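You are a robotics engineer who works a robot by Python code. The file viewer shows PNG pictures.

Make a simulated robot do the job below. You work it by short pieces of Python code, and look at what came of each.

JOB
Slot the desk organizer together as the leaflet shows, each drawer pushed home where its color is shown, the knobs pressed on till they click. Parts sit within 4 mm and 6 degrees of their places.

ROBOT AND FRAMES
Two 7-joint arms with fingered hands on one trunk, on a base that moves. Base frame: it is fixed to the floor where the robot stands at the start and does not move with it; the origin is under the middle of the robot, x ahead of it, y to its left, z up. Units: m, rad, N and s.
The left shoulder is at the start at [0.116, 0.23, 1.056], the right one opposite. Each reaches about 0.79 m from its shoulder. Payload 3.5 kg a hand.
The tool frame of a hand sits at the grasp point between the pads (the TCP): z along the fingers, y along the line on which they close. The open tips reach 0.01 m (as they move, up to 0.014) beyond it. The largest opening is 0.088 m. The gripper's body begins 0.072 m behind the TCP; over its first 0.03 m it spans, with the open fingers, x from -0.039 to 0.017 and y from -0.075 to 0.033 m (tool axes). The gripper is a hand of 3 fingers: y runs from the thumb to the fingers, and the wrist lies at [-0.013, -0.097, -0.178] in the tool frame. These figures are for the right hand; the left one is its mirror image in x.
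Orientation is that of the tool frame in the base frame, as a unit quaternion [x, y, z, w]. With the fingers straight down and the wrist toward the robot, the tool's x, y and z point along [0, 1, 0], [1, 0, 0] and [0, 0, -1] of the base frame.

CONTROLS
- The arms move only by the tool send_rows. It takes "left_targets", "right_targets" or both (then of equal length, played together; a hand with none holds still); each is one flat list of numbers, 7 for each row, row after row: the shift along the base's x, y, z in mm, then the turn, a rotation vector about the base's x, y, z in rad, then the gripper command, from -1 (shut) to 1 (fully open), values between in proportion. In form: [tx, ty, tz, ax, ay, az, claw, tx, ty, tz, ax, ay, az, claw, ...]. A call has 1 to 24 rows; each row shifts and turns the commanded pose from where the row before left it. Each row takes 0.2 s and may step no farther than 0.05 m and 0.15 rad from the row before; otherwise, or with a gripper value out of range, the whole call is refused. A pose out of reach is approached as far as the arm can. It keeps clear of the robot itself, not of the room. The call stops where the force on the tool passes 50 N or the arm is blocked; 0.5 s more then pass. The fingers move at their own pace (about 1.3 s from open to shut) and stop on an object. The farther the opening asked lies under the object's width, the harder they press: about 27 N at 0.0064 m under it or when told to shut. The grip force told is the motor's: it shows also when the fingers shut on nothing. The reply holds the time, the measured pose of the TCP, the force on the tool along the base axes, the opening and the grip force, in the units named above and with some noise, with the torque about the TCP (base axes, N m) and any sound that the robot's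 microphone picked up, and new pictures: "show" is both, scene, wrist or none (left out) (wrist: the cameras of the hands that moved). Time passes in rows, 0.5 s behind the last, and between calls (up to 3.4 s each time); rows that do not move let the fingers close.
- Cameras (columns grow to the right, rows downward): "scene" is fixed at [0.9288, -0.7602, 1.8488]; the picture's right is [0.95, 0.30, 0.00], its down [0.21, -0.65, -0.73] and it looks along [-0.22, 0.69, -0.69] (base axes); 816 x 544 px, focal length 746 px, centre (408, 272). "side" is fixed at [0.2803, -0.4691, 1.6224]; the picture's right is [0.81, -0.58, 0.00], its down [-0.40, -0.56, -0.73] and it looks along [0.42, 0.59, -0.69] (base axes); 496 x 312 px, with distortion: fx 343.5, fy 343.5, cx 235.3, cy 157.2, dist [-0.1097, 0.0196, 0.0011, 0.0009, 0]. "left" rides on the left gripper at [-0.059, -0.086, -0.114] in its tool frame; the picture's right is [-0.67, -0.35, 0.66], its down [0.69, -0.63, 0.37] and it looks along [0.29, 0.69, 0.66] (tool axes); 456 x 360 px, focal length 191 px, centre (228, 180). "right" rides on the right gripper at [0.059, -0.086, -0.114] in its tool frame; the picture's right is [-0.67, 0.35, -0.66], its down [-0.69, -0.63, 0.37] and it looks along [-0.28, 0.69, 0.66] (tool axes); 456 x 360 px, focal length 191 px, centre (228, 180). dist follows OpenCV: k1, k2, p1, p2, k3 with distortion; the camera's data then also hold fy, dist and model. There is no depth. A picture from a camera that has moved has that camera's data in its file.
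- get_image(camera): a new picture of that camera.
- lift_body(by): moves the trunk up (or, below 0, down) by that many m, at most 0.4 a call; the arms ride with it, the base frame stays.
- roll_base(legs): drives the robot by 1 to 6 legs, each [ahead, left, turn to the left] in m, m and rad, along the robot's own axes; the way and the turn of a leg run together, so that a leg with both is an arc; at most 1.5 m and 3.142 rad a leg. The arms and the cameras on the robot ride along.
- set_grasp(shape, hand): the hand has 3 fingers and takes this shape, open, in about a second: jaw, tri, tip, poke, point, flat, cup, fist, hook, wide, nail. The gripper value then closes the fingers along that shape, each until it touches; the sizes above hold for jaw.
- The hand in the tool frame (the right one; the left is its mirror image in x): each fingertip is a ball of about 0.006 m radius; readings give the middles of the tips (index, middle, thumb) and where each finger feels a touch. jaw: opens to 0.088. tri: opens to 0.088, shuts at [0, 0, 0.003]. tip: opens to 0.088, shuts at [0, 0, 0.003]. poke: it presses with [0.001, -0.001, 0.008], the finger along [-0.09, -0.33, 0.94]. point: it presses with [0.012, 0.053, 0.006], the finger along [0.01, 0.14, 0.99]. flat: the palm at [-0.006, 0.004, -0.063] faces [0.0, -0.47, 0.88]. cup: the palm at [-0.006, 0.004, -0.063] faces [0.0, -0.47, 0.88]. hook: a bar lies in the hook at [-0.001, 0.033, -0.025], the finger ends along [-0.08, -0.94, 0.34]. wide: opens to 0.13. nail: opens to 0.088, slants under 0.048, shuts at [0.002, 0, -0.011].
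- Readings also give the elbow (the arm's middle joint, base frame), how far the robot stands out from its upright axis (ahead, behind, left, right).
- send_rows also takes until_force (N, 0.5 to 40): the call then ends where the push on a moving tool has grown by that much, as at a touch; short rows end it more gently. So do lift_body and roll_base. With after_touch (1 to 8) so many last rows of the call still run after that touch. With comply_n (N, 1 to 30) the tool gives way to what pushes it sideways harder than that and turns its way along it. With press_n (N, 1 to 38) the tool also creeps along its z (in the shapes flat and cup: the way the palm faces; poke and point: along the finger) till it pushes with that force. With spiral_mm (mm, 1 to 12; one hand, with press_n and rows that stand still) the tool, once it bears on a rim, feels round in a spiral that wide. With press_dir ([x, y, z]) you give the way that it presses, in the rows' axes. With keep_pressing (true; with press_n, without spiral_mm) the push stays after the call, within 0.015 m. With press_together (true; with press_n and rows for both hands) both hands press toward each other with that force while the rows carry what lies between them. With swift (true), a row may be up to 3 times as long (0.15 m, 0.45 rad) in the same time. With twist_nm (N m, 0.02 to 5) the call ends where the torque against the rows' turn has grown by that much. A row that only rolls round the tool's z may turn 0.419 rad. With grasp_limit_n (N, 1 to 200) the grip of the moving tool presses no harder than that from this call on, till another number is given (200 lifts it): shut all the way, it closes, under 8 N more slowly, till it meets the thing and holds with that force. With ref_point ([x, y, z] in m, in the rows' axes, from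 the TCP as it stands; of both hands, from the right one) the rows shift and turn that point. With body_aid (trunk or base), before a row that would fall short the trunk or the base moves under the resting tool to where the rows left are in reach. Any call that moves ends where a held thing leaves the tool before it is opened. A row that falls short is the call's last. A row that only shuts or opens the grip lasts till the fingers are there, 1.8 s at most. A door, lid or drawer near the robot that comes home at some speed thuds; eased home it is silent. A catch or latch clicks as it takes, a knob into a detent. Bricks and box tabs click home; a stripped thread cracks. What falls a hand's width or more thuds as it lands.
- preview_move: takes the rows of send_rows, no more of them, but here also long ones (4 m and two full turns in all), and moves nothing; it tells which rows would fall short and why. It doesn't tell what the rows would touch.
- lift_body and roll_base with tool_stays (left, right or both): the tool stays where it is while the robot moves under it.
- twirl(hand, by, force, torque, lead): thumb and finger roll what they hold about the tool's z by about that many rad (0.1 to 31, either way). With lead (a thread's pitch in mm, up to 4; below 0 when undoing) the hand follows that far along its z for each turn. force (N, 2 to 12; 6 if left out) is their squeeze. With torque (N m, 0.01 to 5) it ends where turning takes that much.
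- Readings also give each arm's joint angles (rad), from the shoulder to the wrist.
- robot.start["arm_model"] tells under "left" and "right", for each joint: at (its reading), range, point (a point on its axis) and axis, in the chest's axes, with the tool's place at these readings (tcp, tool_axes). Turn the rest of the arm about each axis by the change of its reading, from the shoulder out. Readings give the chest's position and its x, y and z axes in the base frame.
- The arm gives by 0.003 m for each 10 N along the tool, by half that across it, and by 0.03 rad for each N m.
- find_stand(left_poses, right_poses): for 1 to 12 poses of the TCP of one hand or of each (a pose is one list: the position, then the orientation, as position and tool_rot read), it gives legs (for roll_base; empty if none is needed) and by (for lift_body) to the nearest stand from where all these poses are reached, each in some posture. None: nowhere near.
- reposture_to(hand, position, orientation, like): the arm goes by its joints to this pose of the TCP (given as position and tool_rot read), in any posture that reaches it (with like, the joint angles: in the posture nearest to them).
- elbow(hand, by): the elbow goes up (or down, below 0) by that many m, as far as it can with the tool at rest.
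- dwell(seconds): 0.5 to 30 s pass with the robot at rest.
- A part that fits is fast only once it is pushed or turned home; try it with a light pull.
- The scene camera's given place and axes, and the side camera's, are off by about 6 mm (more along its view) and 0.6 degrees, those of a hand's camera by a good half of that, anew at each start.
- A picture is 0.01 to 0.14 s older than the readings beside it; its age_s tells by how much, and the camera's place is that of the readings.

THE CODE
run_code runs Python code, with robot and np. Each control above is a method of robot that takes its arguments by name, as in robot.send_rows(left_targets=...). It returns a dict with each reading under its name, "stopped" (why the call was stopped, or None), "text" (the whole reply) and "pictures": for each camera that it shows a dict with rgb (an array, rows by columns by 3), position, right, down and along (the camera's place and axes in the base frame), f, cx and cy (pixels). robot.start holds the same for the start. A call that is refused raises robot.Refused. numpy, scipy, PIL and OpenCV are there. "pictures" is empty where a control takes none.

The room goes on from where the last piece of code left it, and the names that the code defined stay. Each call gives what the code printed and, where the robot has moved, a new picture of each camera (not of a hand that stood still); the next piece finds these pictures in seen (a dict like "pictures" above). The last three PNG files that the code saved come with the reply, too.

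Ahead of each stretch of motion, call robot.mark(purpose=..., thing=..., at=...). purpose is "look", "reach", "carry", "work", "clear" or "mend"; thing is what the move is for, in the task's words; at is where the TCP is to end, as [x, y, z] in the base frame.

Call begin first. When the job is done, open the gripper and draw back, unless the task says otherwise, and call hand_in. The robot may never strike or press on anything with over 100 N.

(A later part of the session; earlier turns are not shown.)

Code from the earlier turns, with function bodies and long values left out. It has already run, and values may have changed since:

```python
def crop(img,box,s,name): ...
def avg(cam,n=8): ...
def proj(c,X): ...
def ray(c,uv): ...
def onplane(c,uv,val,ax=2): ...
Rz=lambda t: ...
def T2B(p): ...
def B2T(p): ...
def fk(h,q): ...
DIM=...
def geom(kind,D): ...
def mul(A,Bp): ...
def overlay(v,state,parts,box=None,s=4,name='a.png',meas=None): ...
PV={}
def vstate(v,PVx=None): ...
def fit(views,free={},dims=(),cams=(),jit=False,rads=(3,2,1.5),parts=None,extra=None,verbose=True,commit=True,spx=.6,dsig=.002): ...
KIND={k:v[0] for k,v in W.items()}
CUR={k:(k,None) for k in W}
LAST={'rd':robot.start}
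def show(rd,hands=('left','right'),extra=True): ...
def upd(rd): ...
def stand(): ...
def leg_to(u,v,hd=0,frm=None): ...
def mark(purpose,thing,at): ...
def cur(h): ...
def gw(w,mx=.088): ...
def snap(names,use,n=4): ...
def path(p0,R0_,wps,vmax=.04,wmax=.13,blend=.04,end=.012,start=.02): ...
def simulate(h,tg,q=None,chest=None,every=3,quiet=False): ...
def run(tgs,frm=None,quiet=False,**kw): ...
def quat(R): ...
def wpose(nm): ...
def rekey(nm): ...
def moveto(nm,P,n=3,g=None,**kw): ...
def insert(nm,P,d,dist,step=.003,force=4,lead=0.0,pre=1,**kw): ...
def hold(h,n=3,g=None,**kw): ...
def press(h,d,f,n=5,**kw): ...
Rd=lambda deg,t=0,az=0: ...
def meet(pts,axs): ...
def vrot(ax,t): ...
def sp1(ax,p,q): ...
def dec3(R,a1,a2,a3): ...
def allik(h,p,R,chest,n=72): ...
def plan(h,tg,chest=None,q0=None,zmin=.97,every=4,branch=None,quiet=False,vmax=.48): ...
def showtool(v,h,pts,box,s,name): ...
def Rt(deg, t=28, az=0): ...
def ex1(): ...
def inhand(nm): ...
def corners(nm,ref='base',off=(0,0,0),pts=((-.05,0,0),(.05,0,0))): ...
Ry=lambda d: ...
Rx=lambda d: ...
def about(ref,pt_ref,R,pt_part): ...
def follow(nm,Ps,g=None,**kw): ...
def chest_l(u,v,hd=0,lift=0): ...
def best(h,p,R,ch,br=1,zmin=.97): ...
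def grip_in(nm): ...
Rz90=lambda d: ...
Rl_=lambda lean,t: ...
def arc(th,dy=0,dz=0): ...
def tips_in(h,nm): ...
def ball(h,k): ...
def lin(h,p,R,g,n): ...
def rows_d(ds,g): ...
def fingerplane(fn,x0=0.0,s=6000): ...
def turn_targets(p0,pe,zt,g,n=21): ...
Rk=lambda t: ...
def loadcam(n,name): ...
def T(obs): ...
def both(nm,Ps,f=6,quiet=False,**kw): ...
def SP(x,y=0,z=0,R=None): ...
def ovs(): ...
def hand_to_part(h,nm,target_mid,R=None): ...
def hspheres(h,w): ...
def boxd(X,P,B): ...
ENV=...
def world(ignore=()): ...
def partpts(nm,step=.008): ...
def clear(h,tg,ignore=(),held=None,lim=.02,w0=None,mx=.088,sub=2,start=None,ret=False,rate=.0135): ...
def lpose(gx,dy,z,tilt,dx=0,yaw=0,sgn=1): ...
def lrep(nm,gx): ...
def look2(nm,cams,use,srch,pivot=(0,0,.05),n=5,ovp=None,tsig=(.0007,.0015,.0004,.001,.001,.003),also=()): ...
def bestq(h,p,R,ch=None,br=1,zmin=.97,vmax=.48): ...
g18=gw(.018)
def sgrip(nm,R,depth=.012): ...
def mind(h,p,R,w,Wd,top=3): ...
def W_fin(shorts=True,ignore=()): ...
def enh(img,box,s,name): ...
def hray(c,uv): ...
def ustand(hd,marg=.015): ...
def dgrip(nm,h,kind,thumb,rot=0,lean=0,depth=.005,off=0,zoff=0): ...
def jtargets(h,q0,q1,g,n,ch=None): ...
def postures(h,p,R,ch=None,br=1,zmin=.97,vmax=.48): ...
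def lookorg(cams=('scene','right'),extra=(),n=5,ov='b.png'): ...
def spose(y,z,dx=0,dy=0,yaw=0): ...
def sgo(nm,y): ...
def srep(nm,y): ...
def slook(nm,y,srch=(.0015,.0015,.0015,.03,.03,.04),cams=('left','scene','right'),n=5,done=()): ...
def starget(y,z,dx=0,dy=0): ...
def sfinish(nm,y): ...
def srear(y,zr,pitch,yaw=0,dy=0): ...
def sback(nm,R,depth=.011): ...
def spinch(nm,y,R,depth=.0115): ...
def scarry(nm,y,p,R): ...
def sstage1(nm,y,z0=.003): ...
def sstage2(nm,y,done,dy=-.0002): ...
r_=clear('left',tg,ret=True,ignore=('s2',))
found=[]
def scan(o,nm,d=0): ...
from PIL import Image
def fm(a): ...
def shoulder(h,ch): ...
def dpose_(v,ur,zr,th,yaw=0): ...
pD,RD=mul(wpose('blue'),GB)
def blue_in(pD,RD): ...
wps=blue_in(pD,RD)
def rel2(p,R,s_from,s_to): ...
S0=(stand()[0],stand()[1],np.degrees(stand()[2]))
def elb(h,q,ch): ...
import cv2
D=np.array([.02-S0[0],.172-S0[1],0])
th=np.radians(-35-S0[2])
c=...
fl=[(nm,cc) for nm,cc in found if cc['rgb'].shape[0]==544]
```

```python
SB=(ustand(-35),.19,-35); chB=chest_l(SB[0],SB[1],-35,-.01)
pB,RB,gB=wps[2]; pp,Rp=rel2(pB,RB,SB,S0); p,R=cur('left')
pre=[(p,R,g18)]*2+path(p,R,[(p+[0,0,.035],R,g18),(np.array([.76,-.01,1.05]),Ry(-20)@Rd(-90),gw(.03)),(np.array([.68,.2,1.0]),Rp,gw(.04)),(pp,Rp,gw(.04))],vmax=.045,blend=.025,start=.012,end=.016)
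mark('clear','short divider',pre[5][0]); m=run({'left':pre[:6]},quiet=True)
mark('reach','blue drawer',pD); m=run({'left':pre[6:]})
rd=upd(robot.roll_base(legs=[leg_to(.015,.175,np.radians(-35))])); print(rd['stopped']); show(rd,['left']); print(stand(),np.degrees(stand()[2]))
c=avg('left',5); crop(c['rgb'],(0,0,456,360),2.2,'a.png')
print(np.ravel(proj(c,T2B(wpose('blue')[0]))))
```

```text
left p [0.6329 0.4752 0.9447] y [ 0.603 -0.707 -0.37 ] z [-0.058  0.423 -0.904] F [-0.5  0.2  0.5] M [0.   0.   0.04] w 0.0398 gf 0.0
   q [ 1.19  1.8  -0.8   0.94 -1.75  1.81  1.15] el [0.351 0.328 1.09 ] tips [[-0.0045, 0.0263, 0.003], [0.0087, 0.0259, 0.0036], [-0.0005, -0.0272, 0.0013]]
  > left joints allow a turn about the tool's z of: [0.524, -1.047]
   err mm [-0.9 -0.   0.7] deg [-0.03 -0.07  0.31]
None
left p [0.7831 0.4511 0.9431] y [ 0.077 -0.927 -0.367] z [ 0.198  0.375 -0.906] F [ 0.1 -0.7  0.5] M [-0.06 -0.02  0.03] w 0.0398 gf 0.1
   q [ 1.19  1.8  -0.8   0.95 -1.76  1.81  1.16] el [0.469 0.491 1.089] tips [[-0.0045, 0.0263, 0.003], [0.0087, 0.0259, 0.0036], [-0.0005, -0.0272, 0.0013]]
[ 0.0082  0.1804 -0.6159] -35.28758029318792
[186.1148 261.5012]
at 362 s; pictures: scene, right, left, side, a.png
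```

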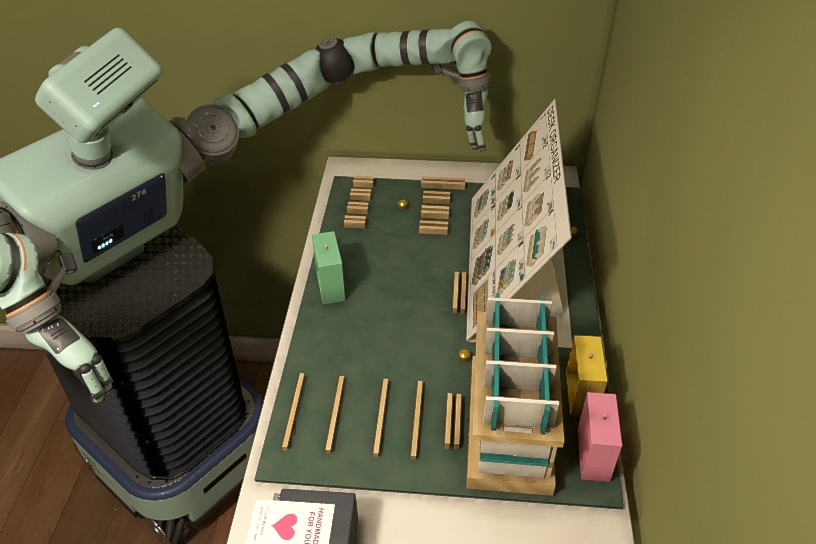

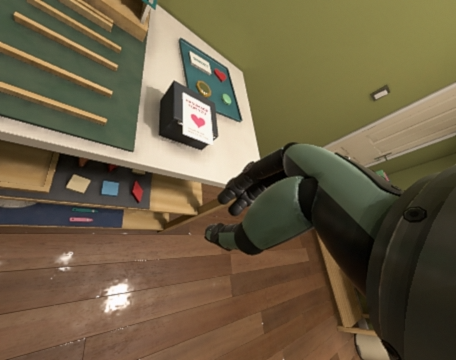

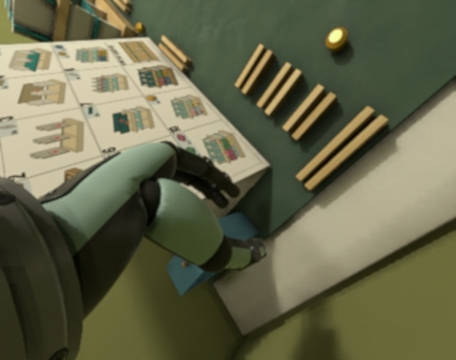

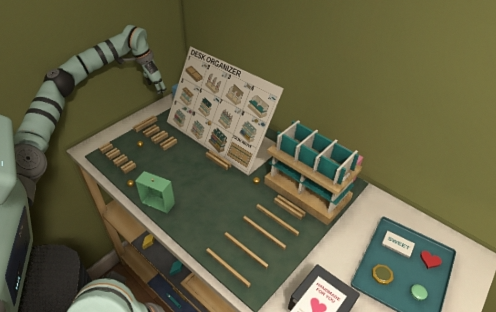

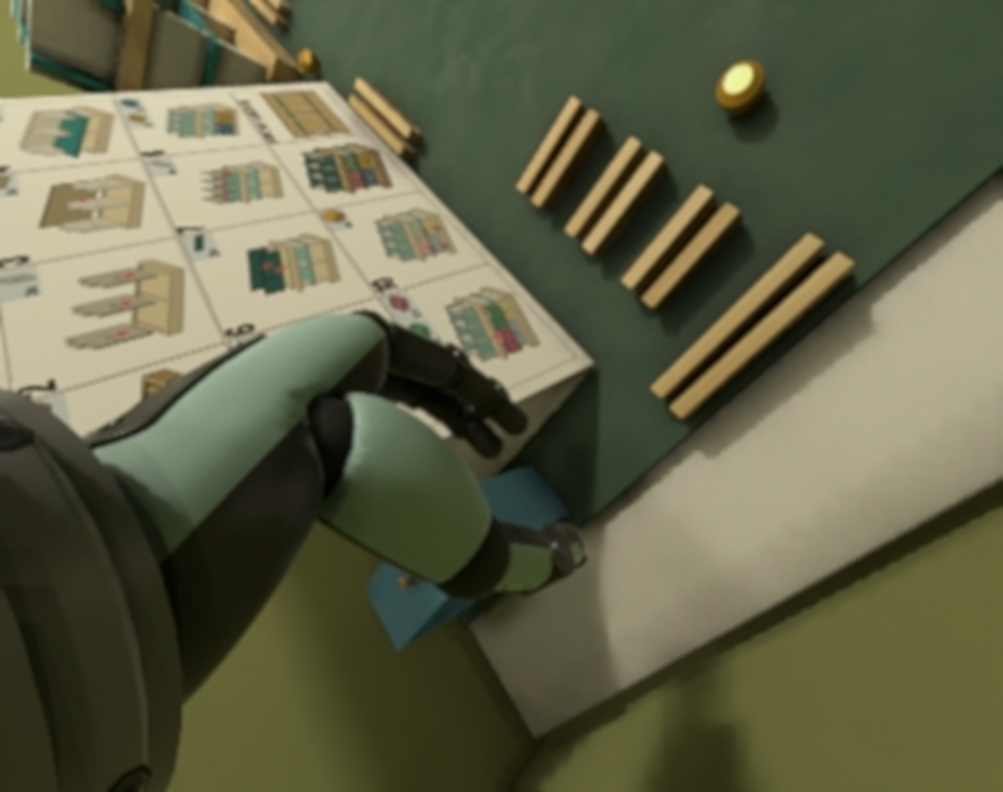

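```python
rekey('blue'); rekey('leaf'); Vb0=snap(['left','side','scene'],['blue','leaf'],8)
overlay(Vb0[0],vstate(Vb0[0]),['blue','leaf'],box=(150,150,290,310),s=6,name='a.png')
im=np.array(Vb0[0]['cam']['rgb'],float); crop(np.clip((im/255)**.6*330,0,255).astype('uint8'),(160,200,270,300),9,'b.png')
crop(np.clip((im/255)**.7*290,0,255).astype('uint8'),(315,15,360,60),18,'c.png')
print(B2T(Vb0[0]['cam']['position']).round(3))
cL=Vb0[0]['cam']
for uv in ((244,334),(456,218),(340,282)): print(B2T(onplane(cL,uv,.808)).round(4))
print('leaf corner',B2T(onplane(cL,(270,166),.812)).round(4))
```

```text
[0.696 0.489 1.066]
[1.0079 0.5631 0.808 ]
[0.6861 0.5624 0.808 ]
[0.8129 0.5631 0.808 ]
leaf corner [0.7754 0.4009 0.812 ]
at 362 s; pictures: a.png, b.png, c.png
```

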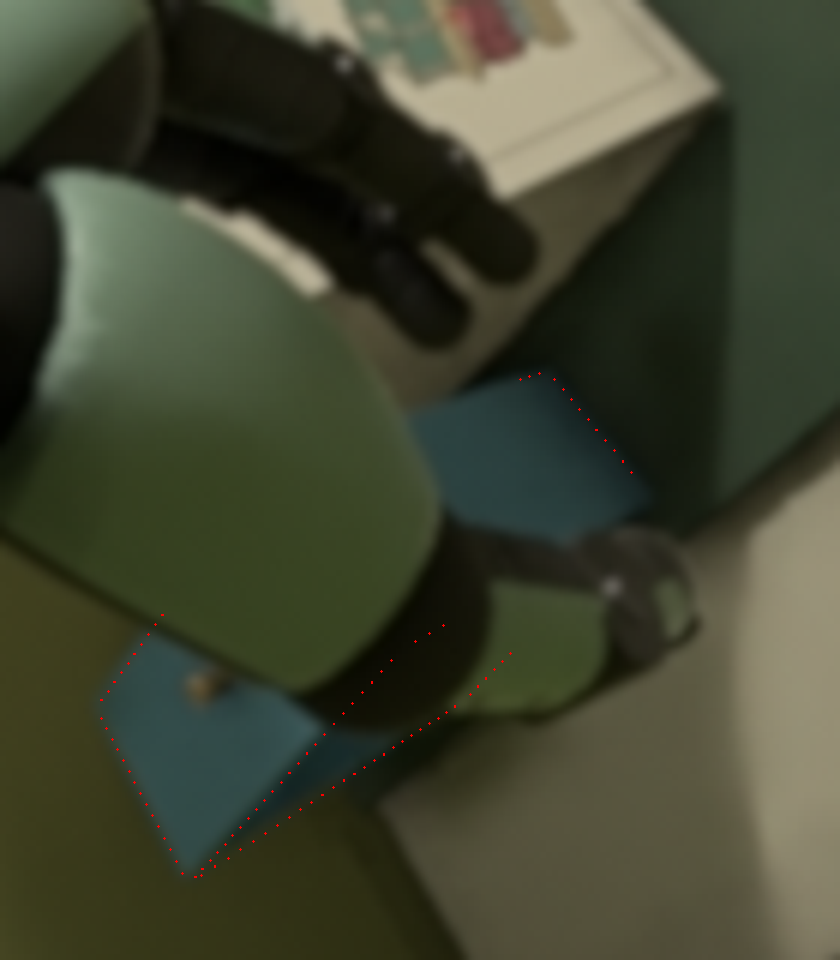

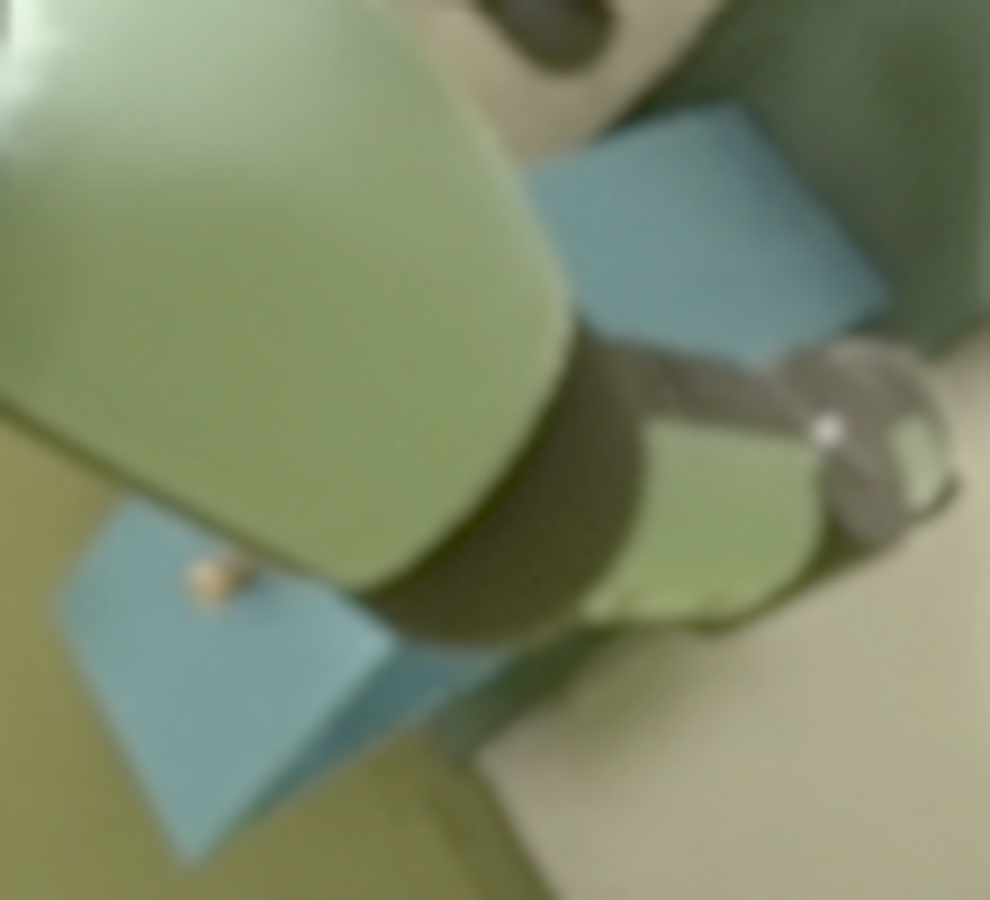

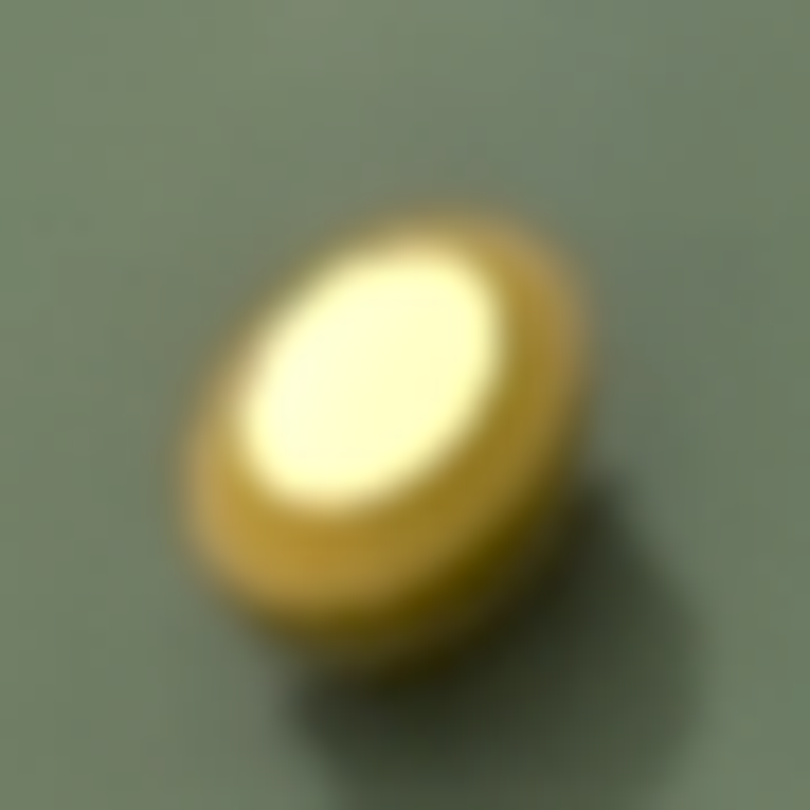

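```python
PL=wpose('leaf'); n=PL[1][:,0]; print(geom(KIND['leaf'],DIM)[1].round(4).tolist())
def onpl(c,uv,P,n):
    o=B2T(np.array(c['position'])); d=B2T(np.ravel(ray(c,uv))); return o+d*((P-o)@n)/(d@n)
for uv in ((270,165),(233.5,182.3),(204,198.8)): print(onpl(cL,uv,PL[0],n).round(4))
fit(Vb0[:1],{CUR['blue'][0]:(.002,.002,.0007,.002,.002,.03)},rads=(2.5,1.5),jit=True)
print(wpose('blue')[0].round(4),wpose('blue')[1].round(3))
cS=Vb0[2]['cam']; crop(cS['rgb'],(440,70,600,260),5,'a.png')
for uv in ((554.5,99.5),(471.5,197)): print('scene',onpl(cS,uv,PL[0],n).round(4))
```

```text
[[[-0.0015, -0.21, -0.1515], [0.0015, 0.21, 0.1515]]]
[0.776  0.398  0.8067]
[0.8093 0.3968 0.8644]
[0.8323 0.3989 0.9042]
views: [('left', 47, 0.15)]
blue#317 [0.9117 0.4355 0.9089] rv [-71.1  68.1  71.1] moved [-0.1 -0.9  0.1 -0.  -0.  -0.3] sd [0.9 0.6 0.6 0.1 0.1 0.6]
[0.9117 0.4355 0.9089] [[ 0.    -0.999 -0.044]
 [-0.    -0.044  0.999]
 [-1.    -0.    -0.   ]]
scene [0.9174 0.4534 1.0516]
scene [0.7617 0.4596 0.7821]
at 362 s; pictures: a.png
```

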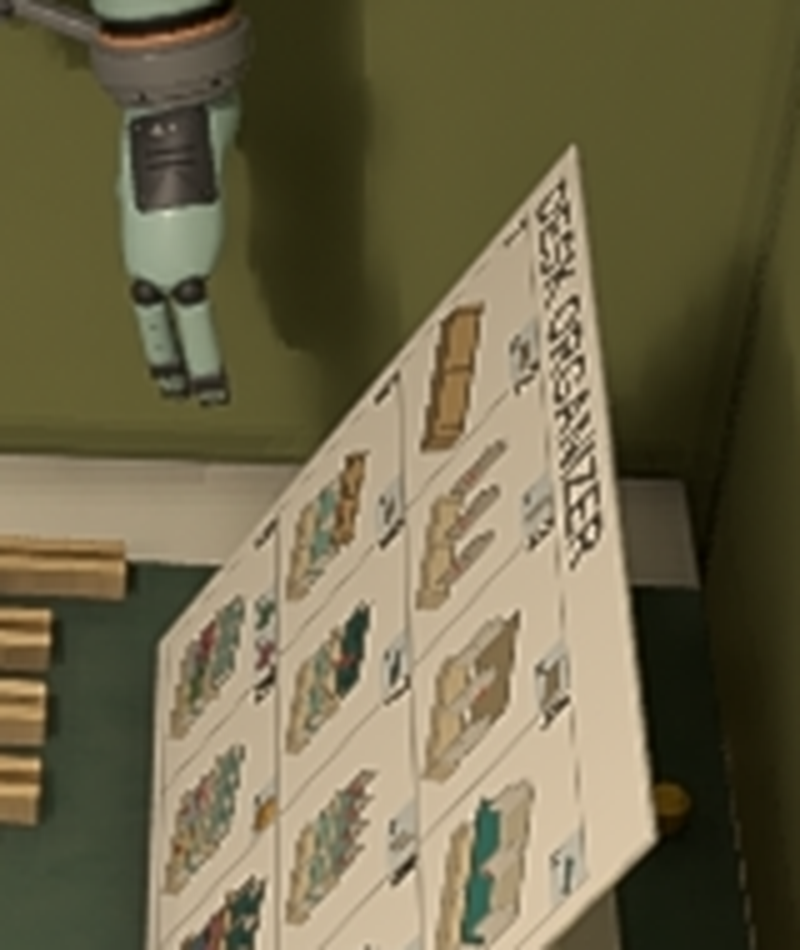

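```python
cD=avg('side',6); cR_=avg('right',6)
g=lambda im,ga=.55: np.clip((np.array(im,float)/255)**ga*255,0,255).astype('uint8')
crop(g(cD['rgb']),(40,130,260,312),4.5,'a.png'); crop(g(cR_['rgb']),(0,120,260,280),4,'b.png'); crop(g(cS['rgb']),(40,330,300,544),4,'c.png')
print(LAST['rd']['stands out'], B2T(cR_['position']).round(3))
```

```text
[0.563, 0.254, 0.726, 0.559] [ 0.235 -0.244  1.153]
at 362 s; pictures: a.png, b.png, c.png
```

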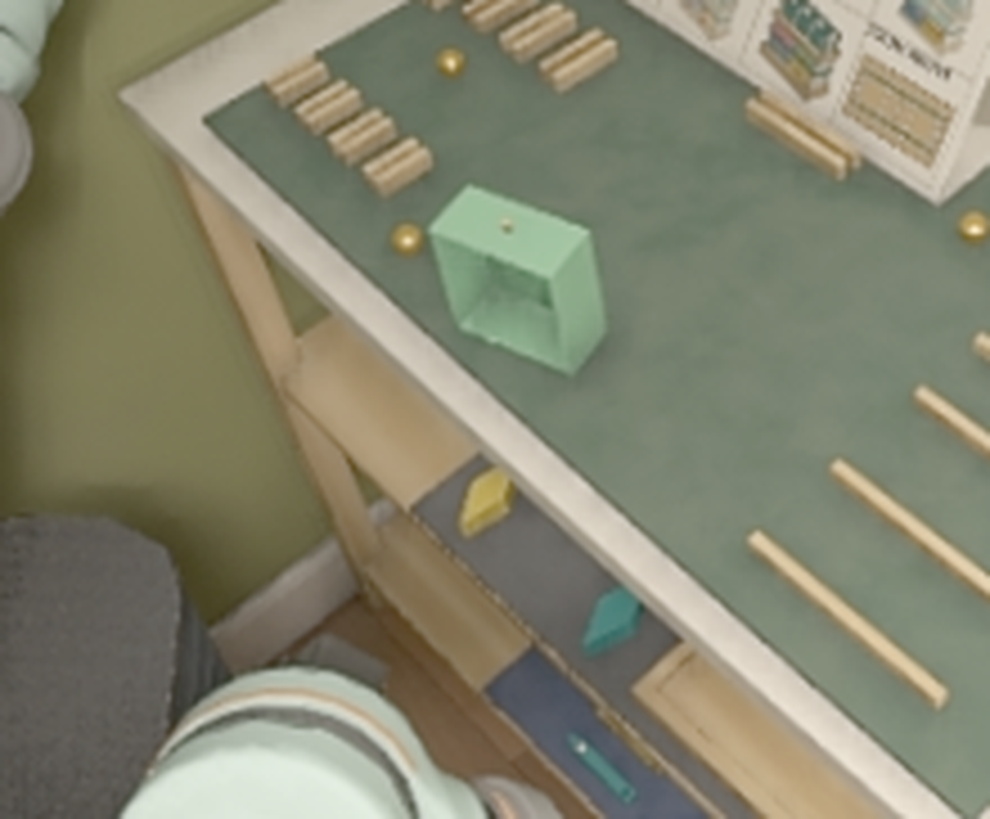

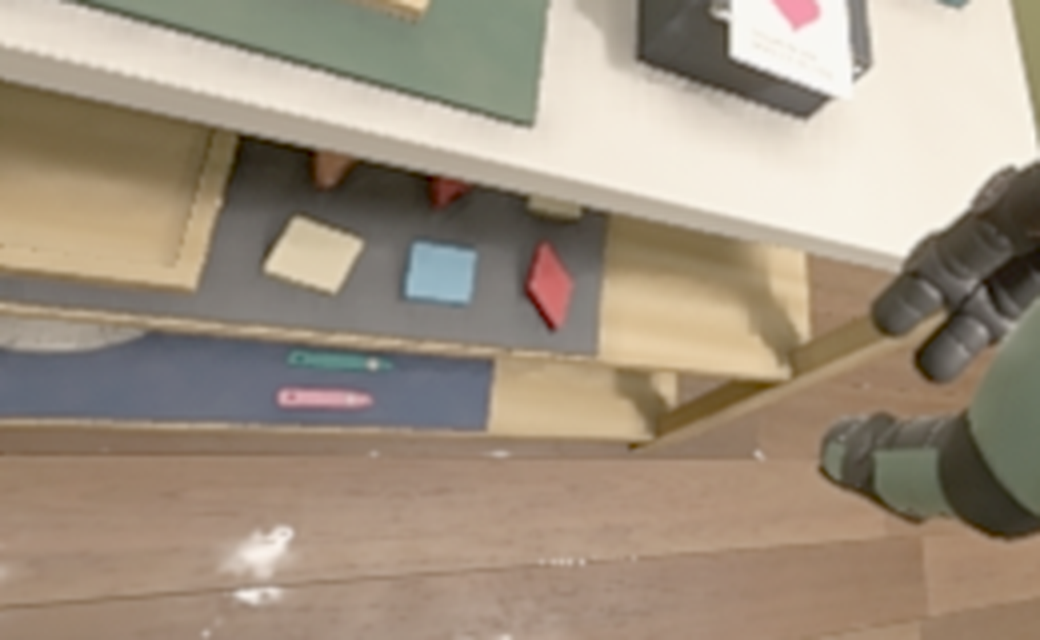

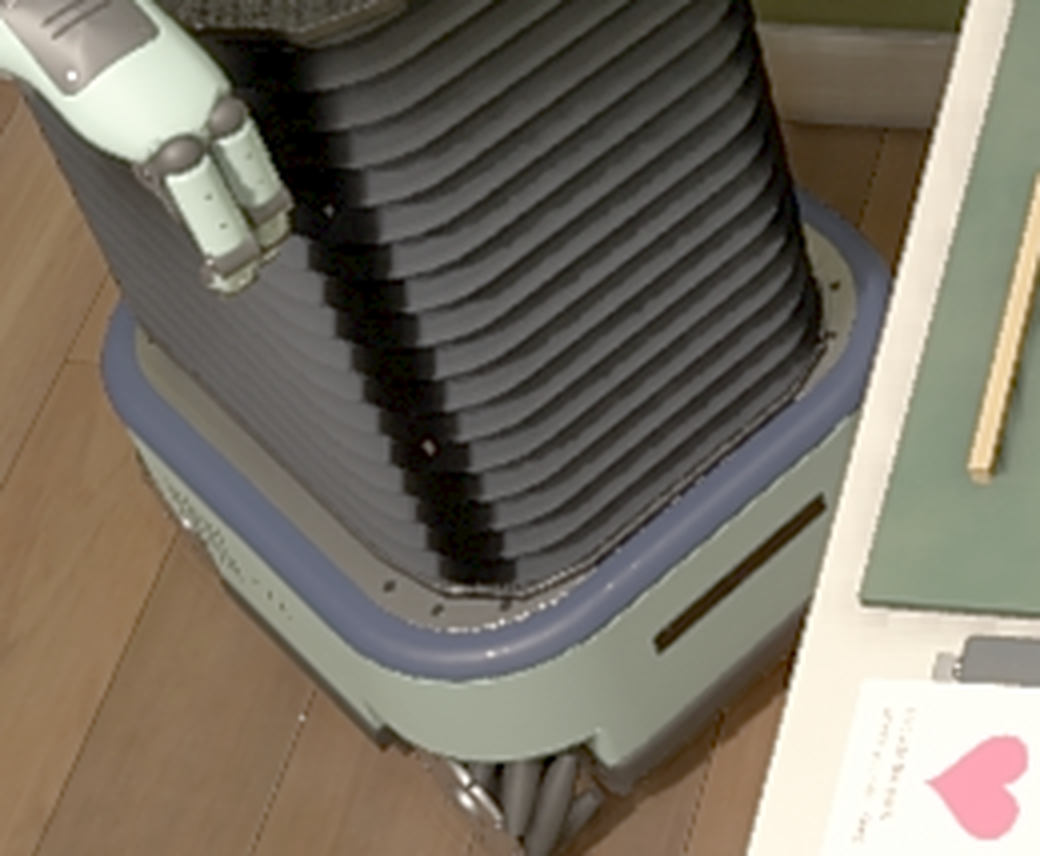

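```python
print('leg foot R',B2T(onplane(cR_,(632/4,120+446/4),0)).round(3))
print('leg foot L',B2T(onplane(cD,(40+385/4.5,130+625/4.5),0)).round(3))
# shelf edges: lines along v seen by two cameras
def line_uz(obs):
    A=[];b=[]
    for c,uv in obs:
        o=B2T(np.array(c['position'])); d=B2T(np.ravel(ray(c,uv))); nrm=np.array([d[2],-d[0]]); nrm/=np.linalg.norm(nrm); A.append(nrm); b.append(nrm@o[[0,2]])
    return np.linalg.lstsq(np.array(A),np.array(b),rcond=None)[0]
for nm,uvR in (('upper shelf',(400/4,120+338/4)),('lower shelf',(400/4,120+424/4))):
    for u in (.44,.46,.48):
        o=B2T(np.array(cR_['position'])); d=B2T(np.ravel(ray(cR_,uvR))); print(nm,u,(o+d*(u-o[0])/d[0]).round(3))
st=stand()
pts=[(100,360),(125,425),(250,560),(350,650),(420,675),(500,672),(580,630),(740,500),(850,415),(885,270),(850,225),(800,190)]
for z in (.2,.25,.3):
    X=np.array([B2T(onplane(cS,(40+x/4,330+y/4),z)) for x,y in pts]); L=(X-[st[0],st[1],0])@Rz(st[2]); print(z,[tuple(p[:2].round(3).tolist()) for p in L], X[:,0].max().round(3))
```

```text
leg foot R [ 0.454 -0.732  0.   ]
leg foot L [0.435 0.496 0.   ]
upper shelf 0.44 [ 0.44  -0.343  0.48 ]
upper shelf 0.46 [ 0.46  -0.352  0.414]
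upper shelf 0.48 [ 0.48  -0.362  0.348]
lower shelf 0.44 [ 0.44  -0.402  0.165]
lower shelf 0.46 [ 0.46  -0.418  0.069]
lower shelf 0.48 [ 0.48  -0.433 -0.027]
0.2 [(-0.207, -0.194), (-0.148, -0.211), (0.002, -0.213), (0.103, -0.208), (0.15, -0.189), (0.185, -0.156), (0.199, -0.107), (0.2, 0.017), (0.203, 0.105), (0.13, 0.198), (0.083, 0.208), (0.032, 0.205)] 0.235
0.25 [(-0.163, -0.203), (-0.106, -0.219), (0.04, -0.221), (0.138, -0.216), (0.184, -0.198), (0.218, -0.166), (0.23, -0.118), (0.231, 0.002), (0.235, 0.088), (0.164, 0.177), (0.118, 0.187), (0.069, 0.184)] 0.25
0.3 [(-0.118, -0.211), (-0.063, -0.227), (0.078, -0.229), (0.173, -0.224), (0.217, -0.207), (0.25, -0.176), (0.262, -0.129), (0.263, -0.013), (0.267, 0.07), (0.198, 0.157), (0.154, 0.166), (0.106, 0.163)] 0.266
at 362 s; pictures: none, as the robot has not moved
```

```python
PL=wpose('leaf'); PV[CUR['leaf'][0]]=(PL[0]+[0,.002,0],PL[1])
st=stand(); Sn=(st[0],st[1],np.degrees(st[2])); p,R=cur('left')
Sg=(.124,.196,-35.0)
pe,Re=rel2(p,R,Sn,Sg); print(pe.round(4)); clear('left',lin('left',pe,Re,gw(.04),10),lim=.04)
print([x.round(3) for x in elb('left',np.array(LAST['rd']['left_joint angles']),chest_l(*Sg,-.01))])
r_=clear('left',lin('left',pe,Re,gw(.04),10),lim=.04,ret=True); assert min(v[0] for v in r_.values())>.01
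mark('reach','blue drawer',pD)
rd=upd(robot.roll_base(legs=[leg_to(Sg[0],Sg[1],np.radians(Sg[2]))])); print(rd['stopped']); show(rd,['left']); print(stand(),np.degrees(stand()[2]))
rekey('blue'); Vb1=snap(['left'],['blue'],6)
fit(Vb1,{CUR['blue'][0]:(.002,.002,.0007,.002,.002,.03)},rads=(2.5,1.5),jit=True)
overlay(Vb1[0],vstate(Vb1[0]),['blue'],box=(160,100,380,320),s=4.5,name='a.png')
```

```text
[0.8975 0.4706 0.9431]
left clear: leaf 8.9(mid@5), blue 14.3(idx@9), lwall 22.5(wrist@9)
[array([0.582, 0.511, 1.092]), array([0.863, 0.494, 1.148])]
Traceback (most recent call last):
  File "code236", line 6, in <module>
    r_=clear('left',lin('left',pe,Re,gw(.04),10),lim=.04,ret=True); assert min(v[0] for v in r_.values())>.01
                                                                           ^^^^^^^^^^^^^^^^^^^^^^^^^^^^^^^^^^
AssertionError
at 362 s; pictures: none, as the robot has not moved
```

```python
Sg=(.128,.187,-35.3)
p1=p+[0,.017,0]
pe,Re=rel2(p1,R,Sn,Sg); print(pe.round(4))
tg=lin('left',p1,R,gw(.04),2)
r_=clear('left',[(p1+(pe-p1)*t,R,gw(.04)) for t in np.linspace(0,1,12)],lim=.04,ret=True); print(r_); assert min(v[0] for v in r_.values())>.012
mark('reach','blue drawer',pD)
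m=run({'left':tg},quiet=True)
rd=upd(robot.roll_base(legs=[leg_to(Sg[0],Sg[1],np.radians(Sg[2]))])); print(rd['stopped']); show(rd,['left']); print(stand(),np.degrees(stand()[2]))
rekey('blue'); Vb1=snap(['left'],['blue'],6)
fit(Vb1,{CUR['blue'][0]:(.002,.002,.0007,.002,.002,.03)},rads=(2.5,1.5),jit=True)
overlay(Vb1[0],vstate(Vb1[0]),['blue'],box=(160,100,380,320),s=4.5,name='a.png')
```

```text
[0.903  0.4745 0.9431]
{'lwall': (np.float64(0.0183699021831336), 'wrist', 11), 'leaf': (np.float64(0.01781601830130966), 'mid', 7), 'blue': (np.float64(0.014344116087301122), 'idx', 11)}
None
left p [0.9029 0.4725 0.9438] y [ 0.075 -0.927 -0.367] z [ 0.198  0.375 -0.906] F [-0.2  0.2  0.1] M [ 0.01  0.02 -0.02] w 0.0398 gf 0.2
   q [ 1.18  1.81 -0.8   0.9  -1.74  1.82  1.09] el [0.587 0.499 1.091] tips [[-0.0045, 0.0263, 0.003], [0.0087, 0.0259, 0.0036], [-0.0005, -0.0272, 0.0013]]
[ 0.131   0.1862 -0.6189] -35.45946763172717
views: [('left', 97, 0.18)]
blue#319 [0.911  0.4354 0.9087] rv [-71.2  68.   71.2] moved [-0.7 -0.1 -0.2  0.  -0.   0.1] sd [0.6 0.6 0.6 0.1 0.1 0.3]
at 365 s; pictures: scene, right, left, side, a.png
```

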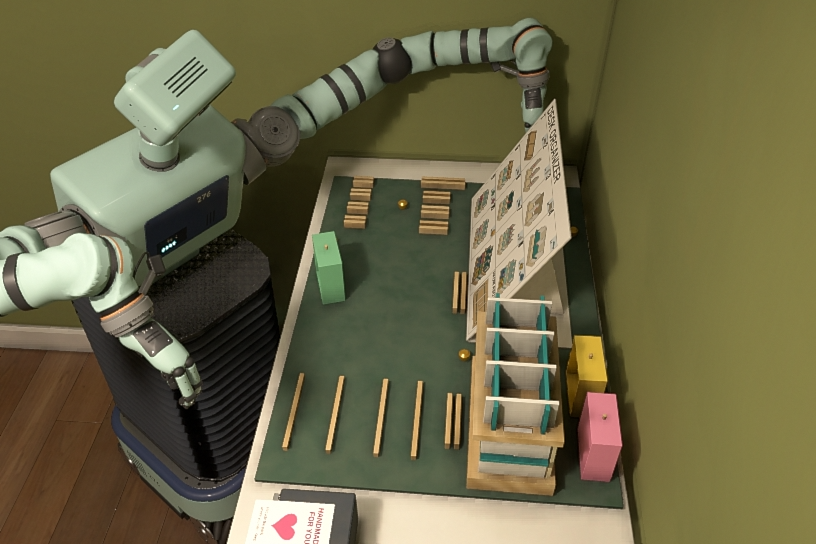

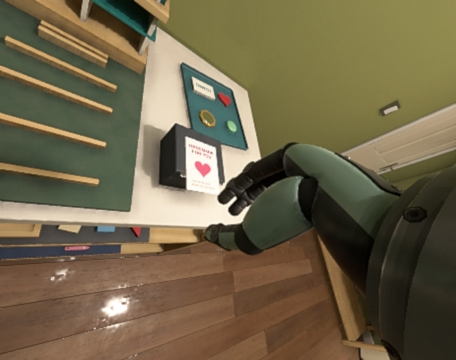

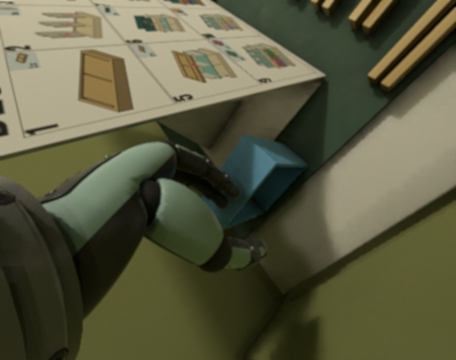

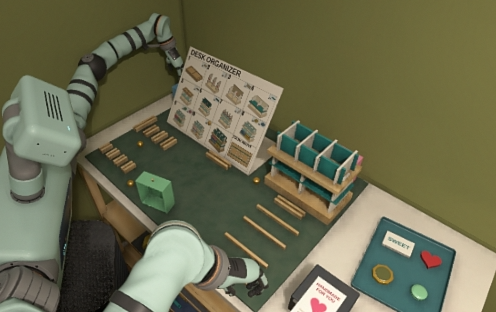

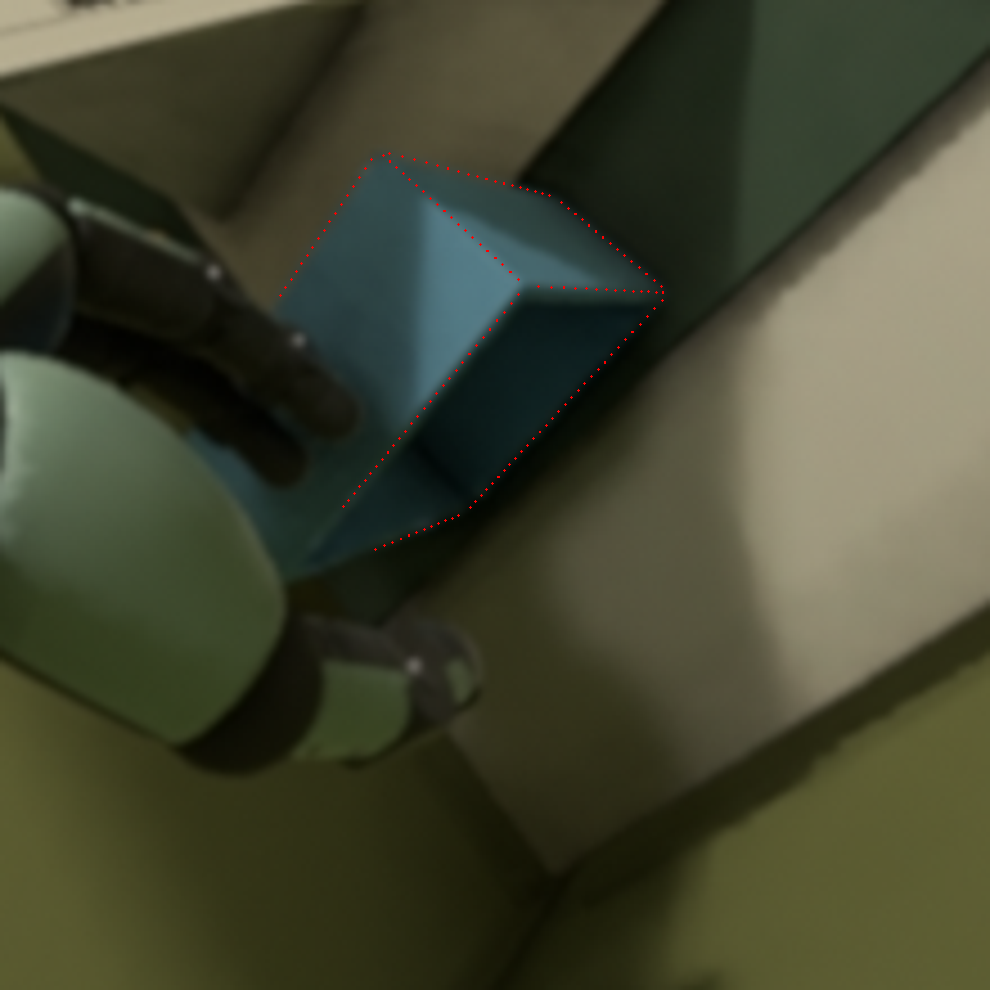

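```python
cL1=Vb1[0]['cam']
crop(g(cL1['rgb'],.6),(230,250,330,360),8,'a.png'); crop(g(Vb0[0]['cam']['rgb'],.6),(190,290,290,360),9,'b.png'); crop(g(cL1['rgb'],.45),(120,70,330,190),5,'c.png')
```

```text
at 365 s; pictures: a.png, b.png, c.png
```

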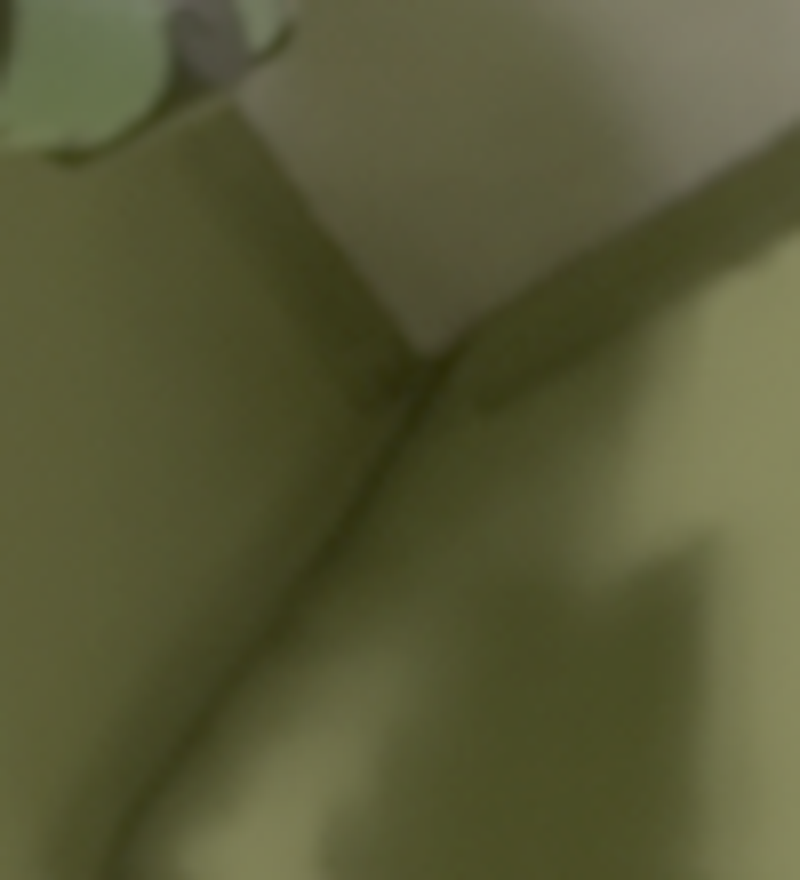

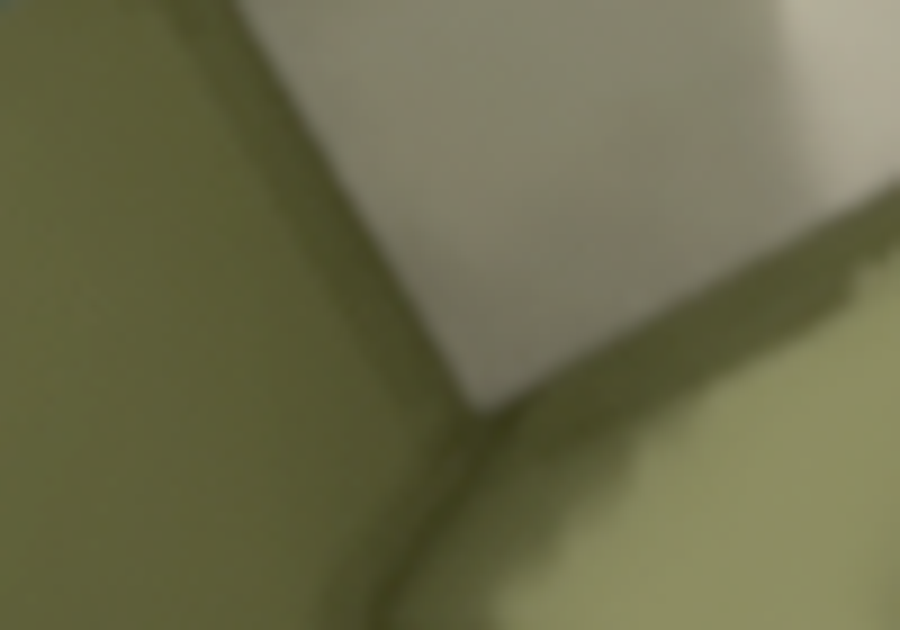

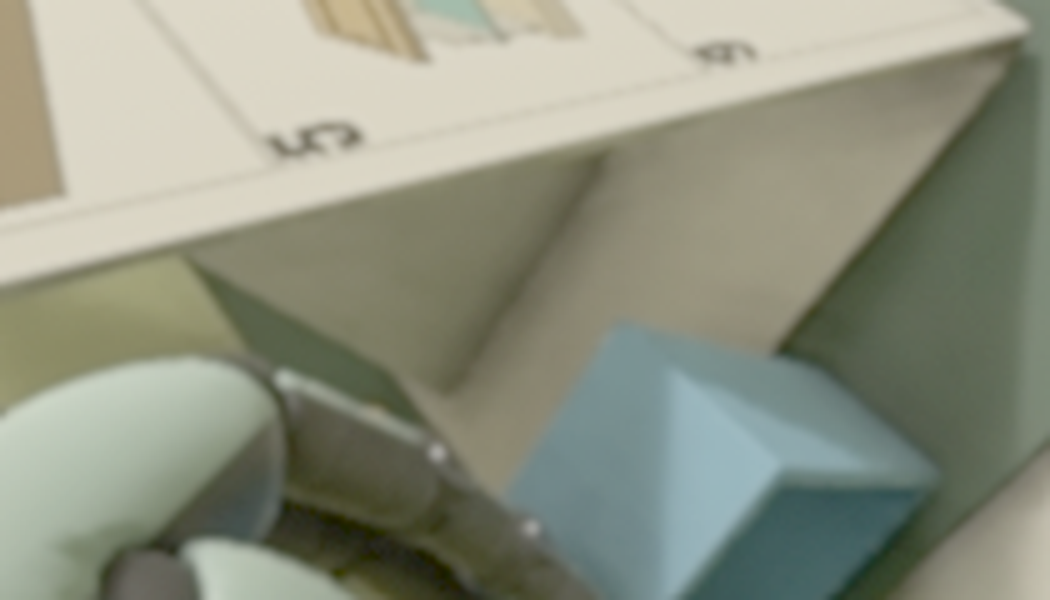

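```python
def vline(obs):
    A=[];b=[]
    for c,uv in obs:
        o=B2T(np.array(c['position'])); d=B2T(np.ravel(ray(c,uv))); nrm=np.array([d[1],-d[0]]); nrm/=np.linalg.norm(nrm); A.append(nrm); b.append(nrm@o[:2])
    x=np.linalg.lstsq(np.array(A),np.array(b),rcond=None)[0]; return x.round(4),(np.array(A)@x-b).round(4)
print(vline([(cL1,(230+340/8,250+525/8)),(cL1,(230+130/8,250+830/8)),(cL,(190+440/9,290+520/9)),(cS,(440+770/5,70+220/5)),(cS,(612,20))]))
print('table corner',B2T(onplane(cL1,(230+428/8,250+362/8),.808)).round(4),B2T(onplane(cL,(190+482/9,290+415/9),.808)).round(4))
for nm,uv,z in (('strut rear foot',(450,392),.814),('strut side',(600,152),.814),('foot edge',(780,350),.812),('foot rear',(400,378),.812),('foot rear2',(490,490),.812),('leaf corner',(1025,30),.812),('k4',(378,412),.826)):
    print(nm,B2T(onplane(cL1,(120+uv[0]/5,70+uv[1]/5),z)).round(4))
for uv in ((190,258),(330,340)): print('strut edge',onpl(cL1,(120+uv[0]/5,70+uv[1]/5),np.array([0,.31,0]),np.array([0,1.,0])).round(4))
for uv in ((0,288),(300,222),(700,125)): print('leaf edge',onpl(cL1,(120+uv[0]/5,70+uv[1]/5),wpose('leaf')[0],n).round(4))
```

```text
(array([1.0237, 0.5725]), array([-0.0006, -0.0005,  0.001 , -0.0004,  0.0005]))
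table corner [1.0137 0.5657 0.808 ] [1.0115 0.5654 0.808 ]
strut rear foot [0.9512 0.3176 0.814 ]
strut side [0.8569 0.3152 0.814 ]
foot edge [0.8635 0.4033 0.812 ]
foot rear [0.9648 0.2931 0.812 ]
foot rear2 [0.9646 0.3537 0.812 ]
leaf corner [0.7721 0.3986 0.812 ]
k4 [0.9727 0.3047 0.826 ]
strut edge [0.9256 0.31   0.9238]
strut edge [0.9428 0.31   0.8685]
leaf edge [0.8911 0.3924 1.0061]
leaf edge [0.8695 0.3943 0.9688]
leaf edge [0.8275 0.3954 0.8959]
at 365 s; pictures: none, as the robot has not moved
```

```python
ENV['lwall']=[[-1,.571,0],[1.2,.7,2]]; ENV['bwall2']=[[1.024,.15,0],[1.2,1,2]]; ENV['lstrut']=[[.90,.05,.81],[.952,.318,1.0]]
Wd=world(())
GB=dgrip('blue','left','H',1,12,6,depth=.0075,off=-.012); pD,RD=mul(wpose('blue'),GB); print(pD.round(4),(pD+RD@[.013,-.097,-.178]).round(3))
p,R=cur('left'); g60=gw(.060)
tg=path(p,R,[(pD+[.001,.013,.032],Rx(7)@RD,g60),(pD+[.001,.002,.019],Rx(2)@RD,g60)],vmax=.014,wmax=.08,blend=.006,start=.01,end=.008)+[(pD+[0,0,z],RD,g60) for z in (.010,.003,0)]
print(len(tg)); clear('left',tg,lim=.03); simulate('left',tg,every=2)
r_=clear('left',tg,ret=True); assert min(v[0] for v in r_.values())>.002
mark('reach','blue drawer',pD)
m=run({'left':tg})
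rekey('blue'); Vb2=snap(['left'],['blue'],6)
fit(Vb2,{CUR['blue'][0]:(.001,.001,.0007,.002,.002,.02)},rads=(2.5,1.5),jit=True)
overlay(Vb2[0],vstate(Vb2[0]),['blue'],box=(160,100,380,320),s=4.5,name='a.png'); tips_in('left','blue')
```

```text
[0.9214 0.4355 0.9039] [0.892 0.512 1.09 ]
8
left clear: blue 5.0(idx@3), leaf 7.0(palm@3), lwall 10.9(wrist@5)
0 ok [0.908 0.466 0.942] q [ 1.2   1.76 -0.8   0.85 -1.75  1.84  1.07] el [0.6  0.49 1.08] wr [0.88 0.5  1.14]
2 ok [0.921 0.449 0.935] q [ 1.25  1.68 -0.79  0.71 -1.73  1.87  1.01] el [0.61 0.48 1.07] wr [0.89 0.5  1.13]
4 ok [0.922 0.438 0.923] q [ 1.16  1.67 -0.74  0.71 -1.6   1.82  1.02] el [0.61 0.48 1.06] wr [0.89 0.51 1.11]
6 ok [0.921 0.436 0.907] q [ 1.07  1.67 -0.7   0.73 -1.5   1.76  1.03] el [0.61 0.49 1.06] wr [0.89 0.51 1.09]
7 ok [0.921 0.436 0.904] q [ 1.06  1.67 -0.7   0.73 -1.49  1.75  1.03] el [0.61 0.49 1.06] wr [0.89 0.51 1.09]
left p [0.9213 0.4348 0.9039] y [ 0.073 -0.992 -0.1  ] z [ 0.201  0.113 -0.973] F [-0.1  0.4  0.4] M [-0.02 -0.01 -0.03] w 0.0569 gf 0.1
   q [ 1.03  1.7  -0.7   0.76 -1.46  1.73  1.04] el [0.605 0.491 1.062] tips [[-0.0055, 0.0351, 0.0039], [0.0093, 0.036, 0.0037], [0.0, -0.0357, 0.0023]]
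  > left joints allow a turn about the tool's z of: [0.175, -1.396]
   err mm [-0.1 -0.7 -0. ] deg [-0.12  0.    0.32]
views: [('left', 133, 0.2)]
blue#320 [0.9121 0.4348 0.9093] rv [-71.2  68.1  71.1] moved [ 1.1 -0.5  0.5 -0.  -0.  -0.1] sd [0.4 0.5 0.5 0.1 0.1 0.2]
at 367 s; pictures: scene, left, side, a.png
```

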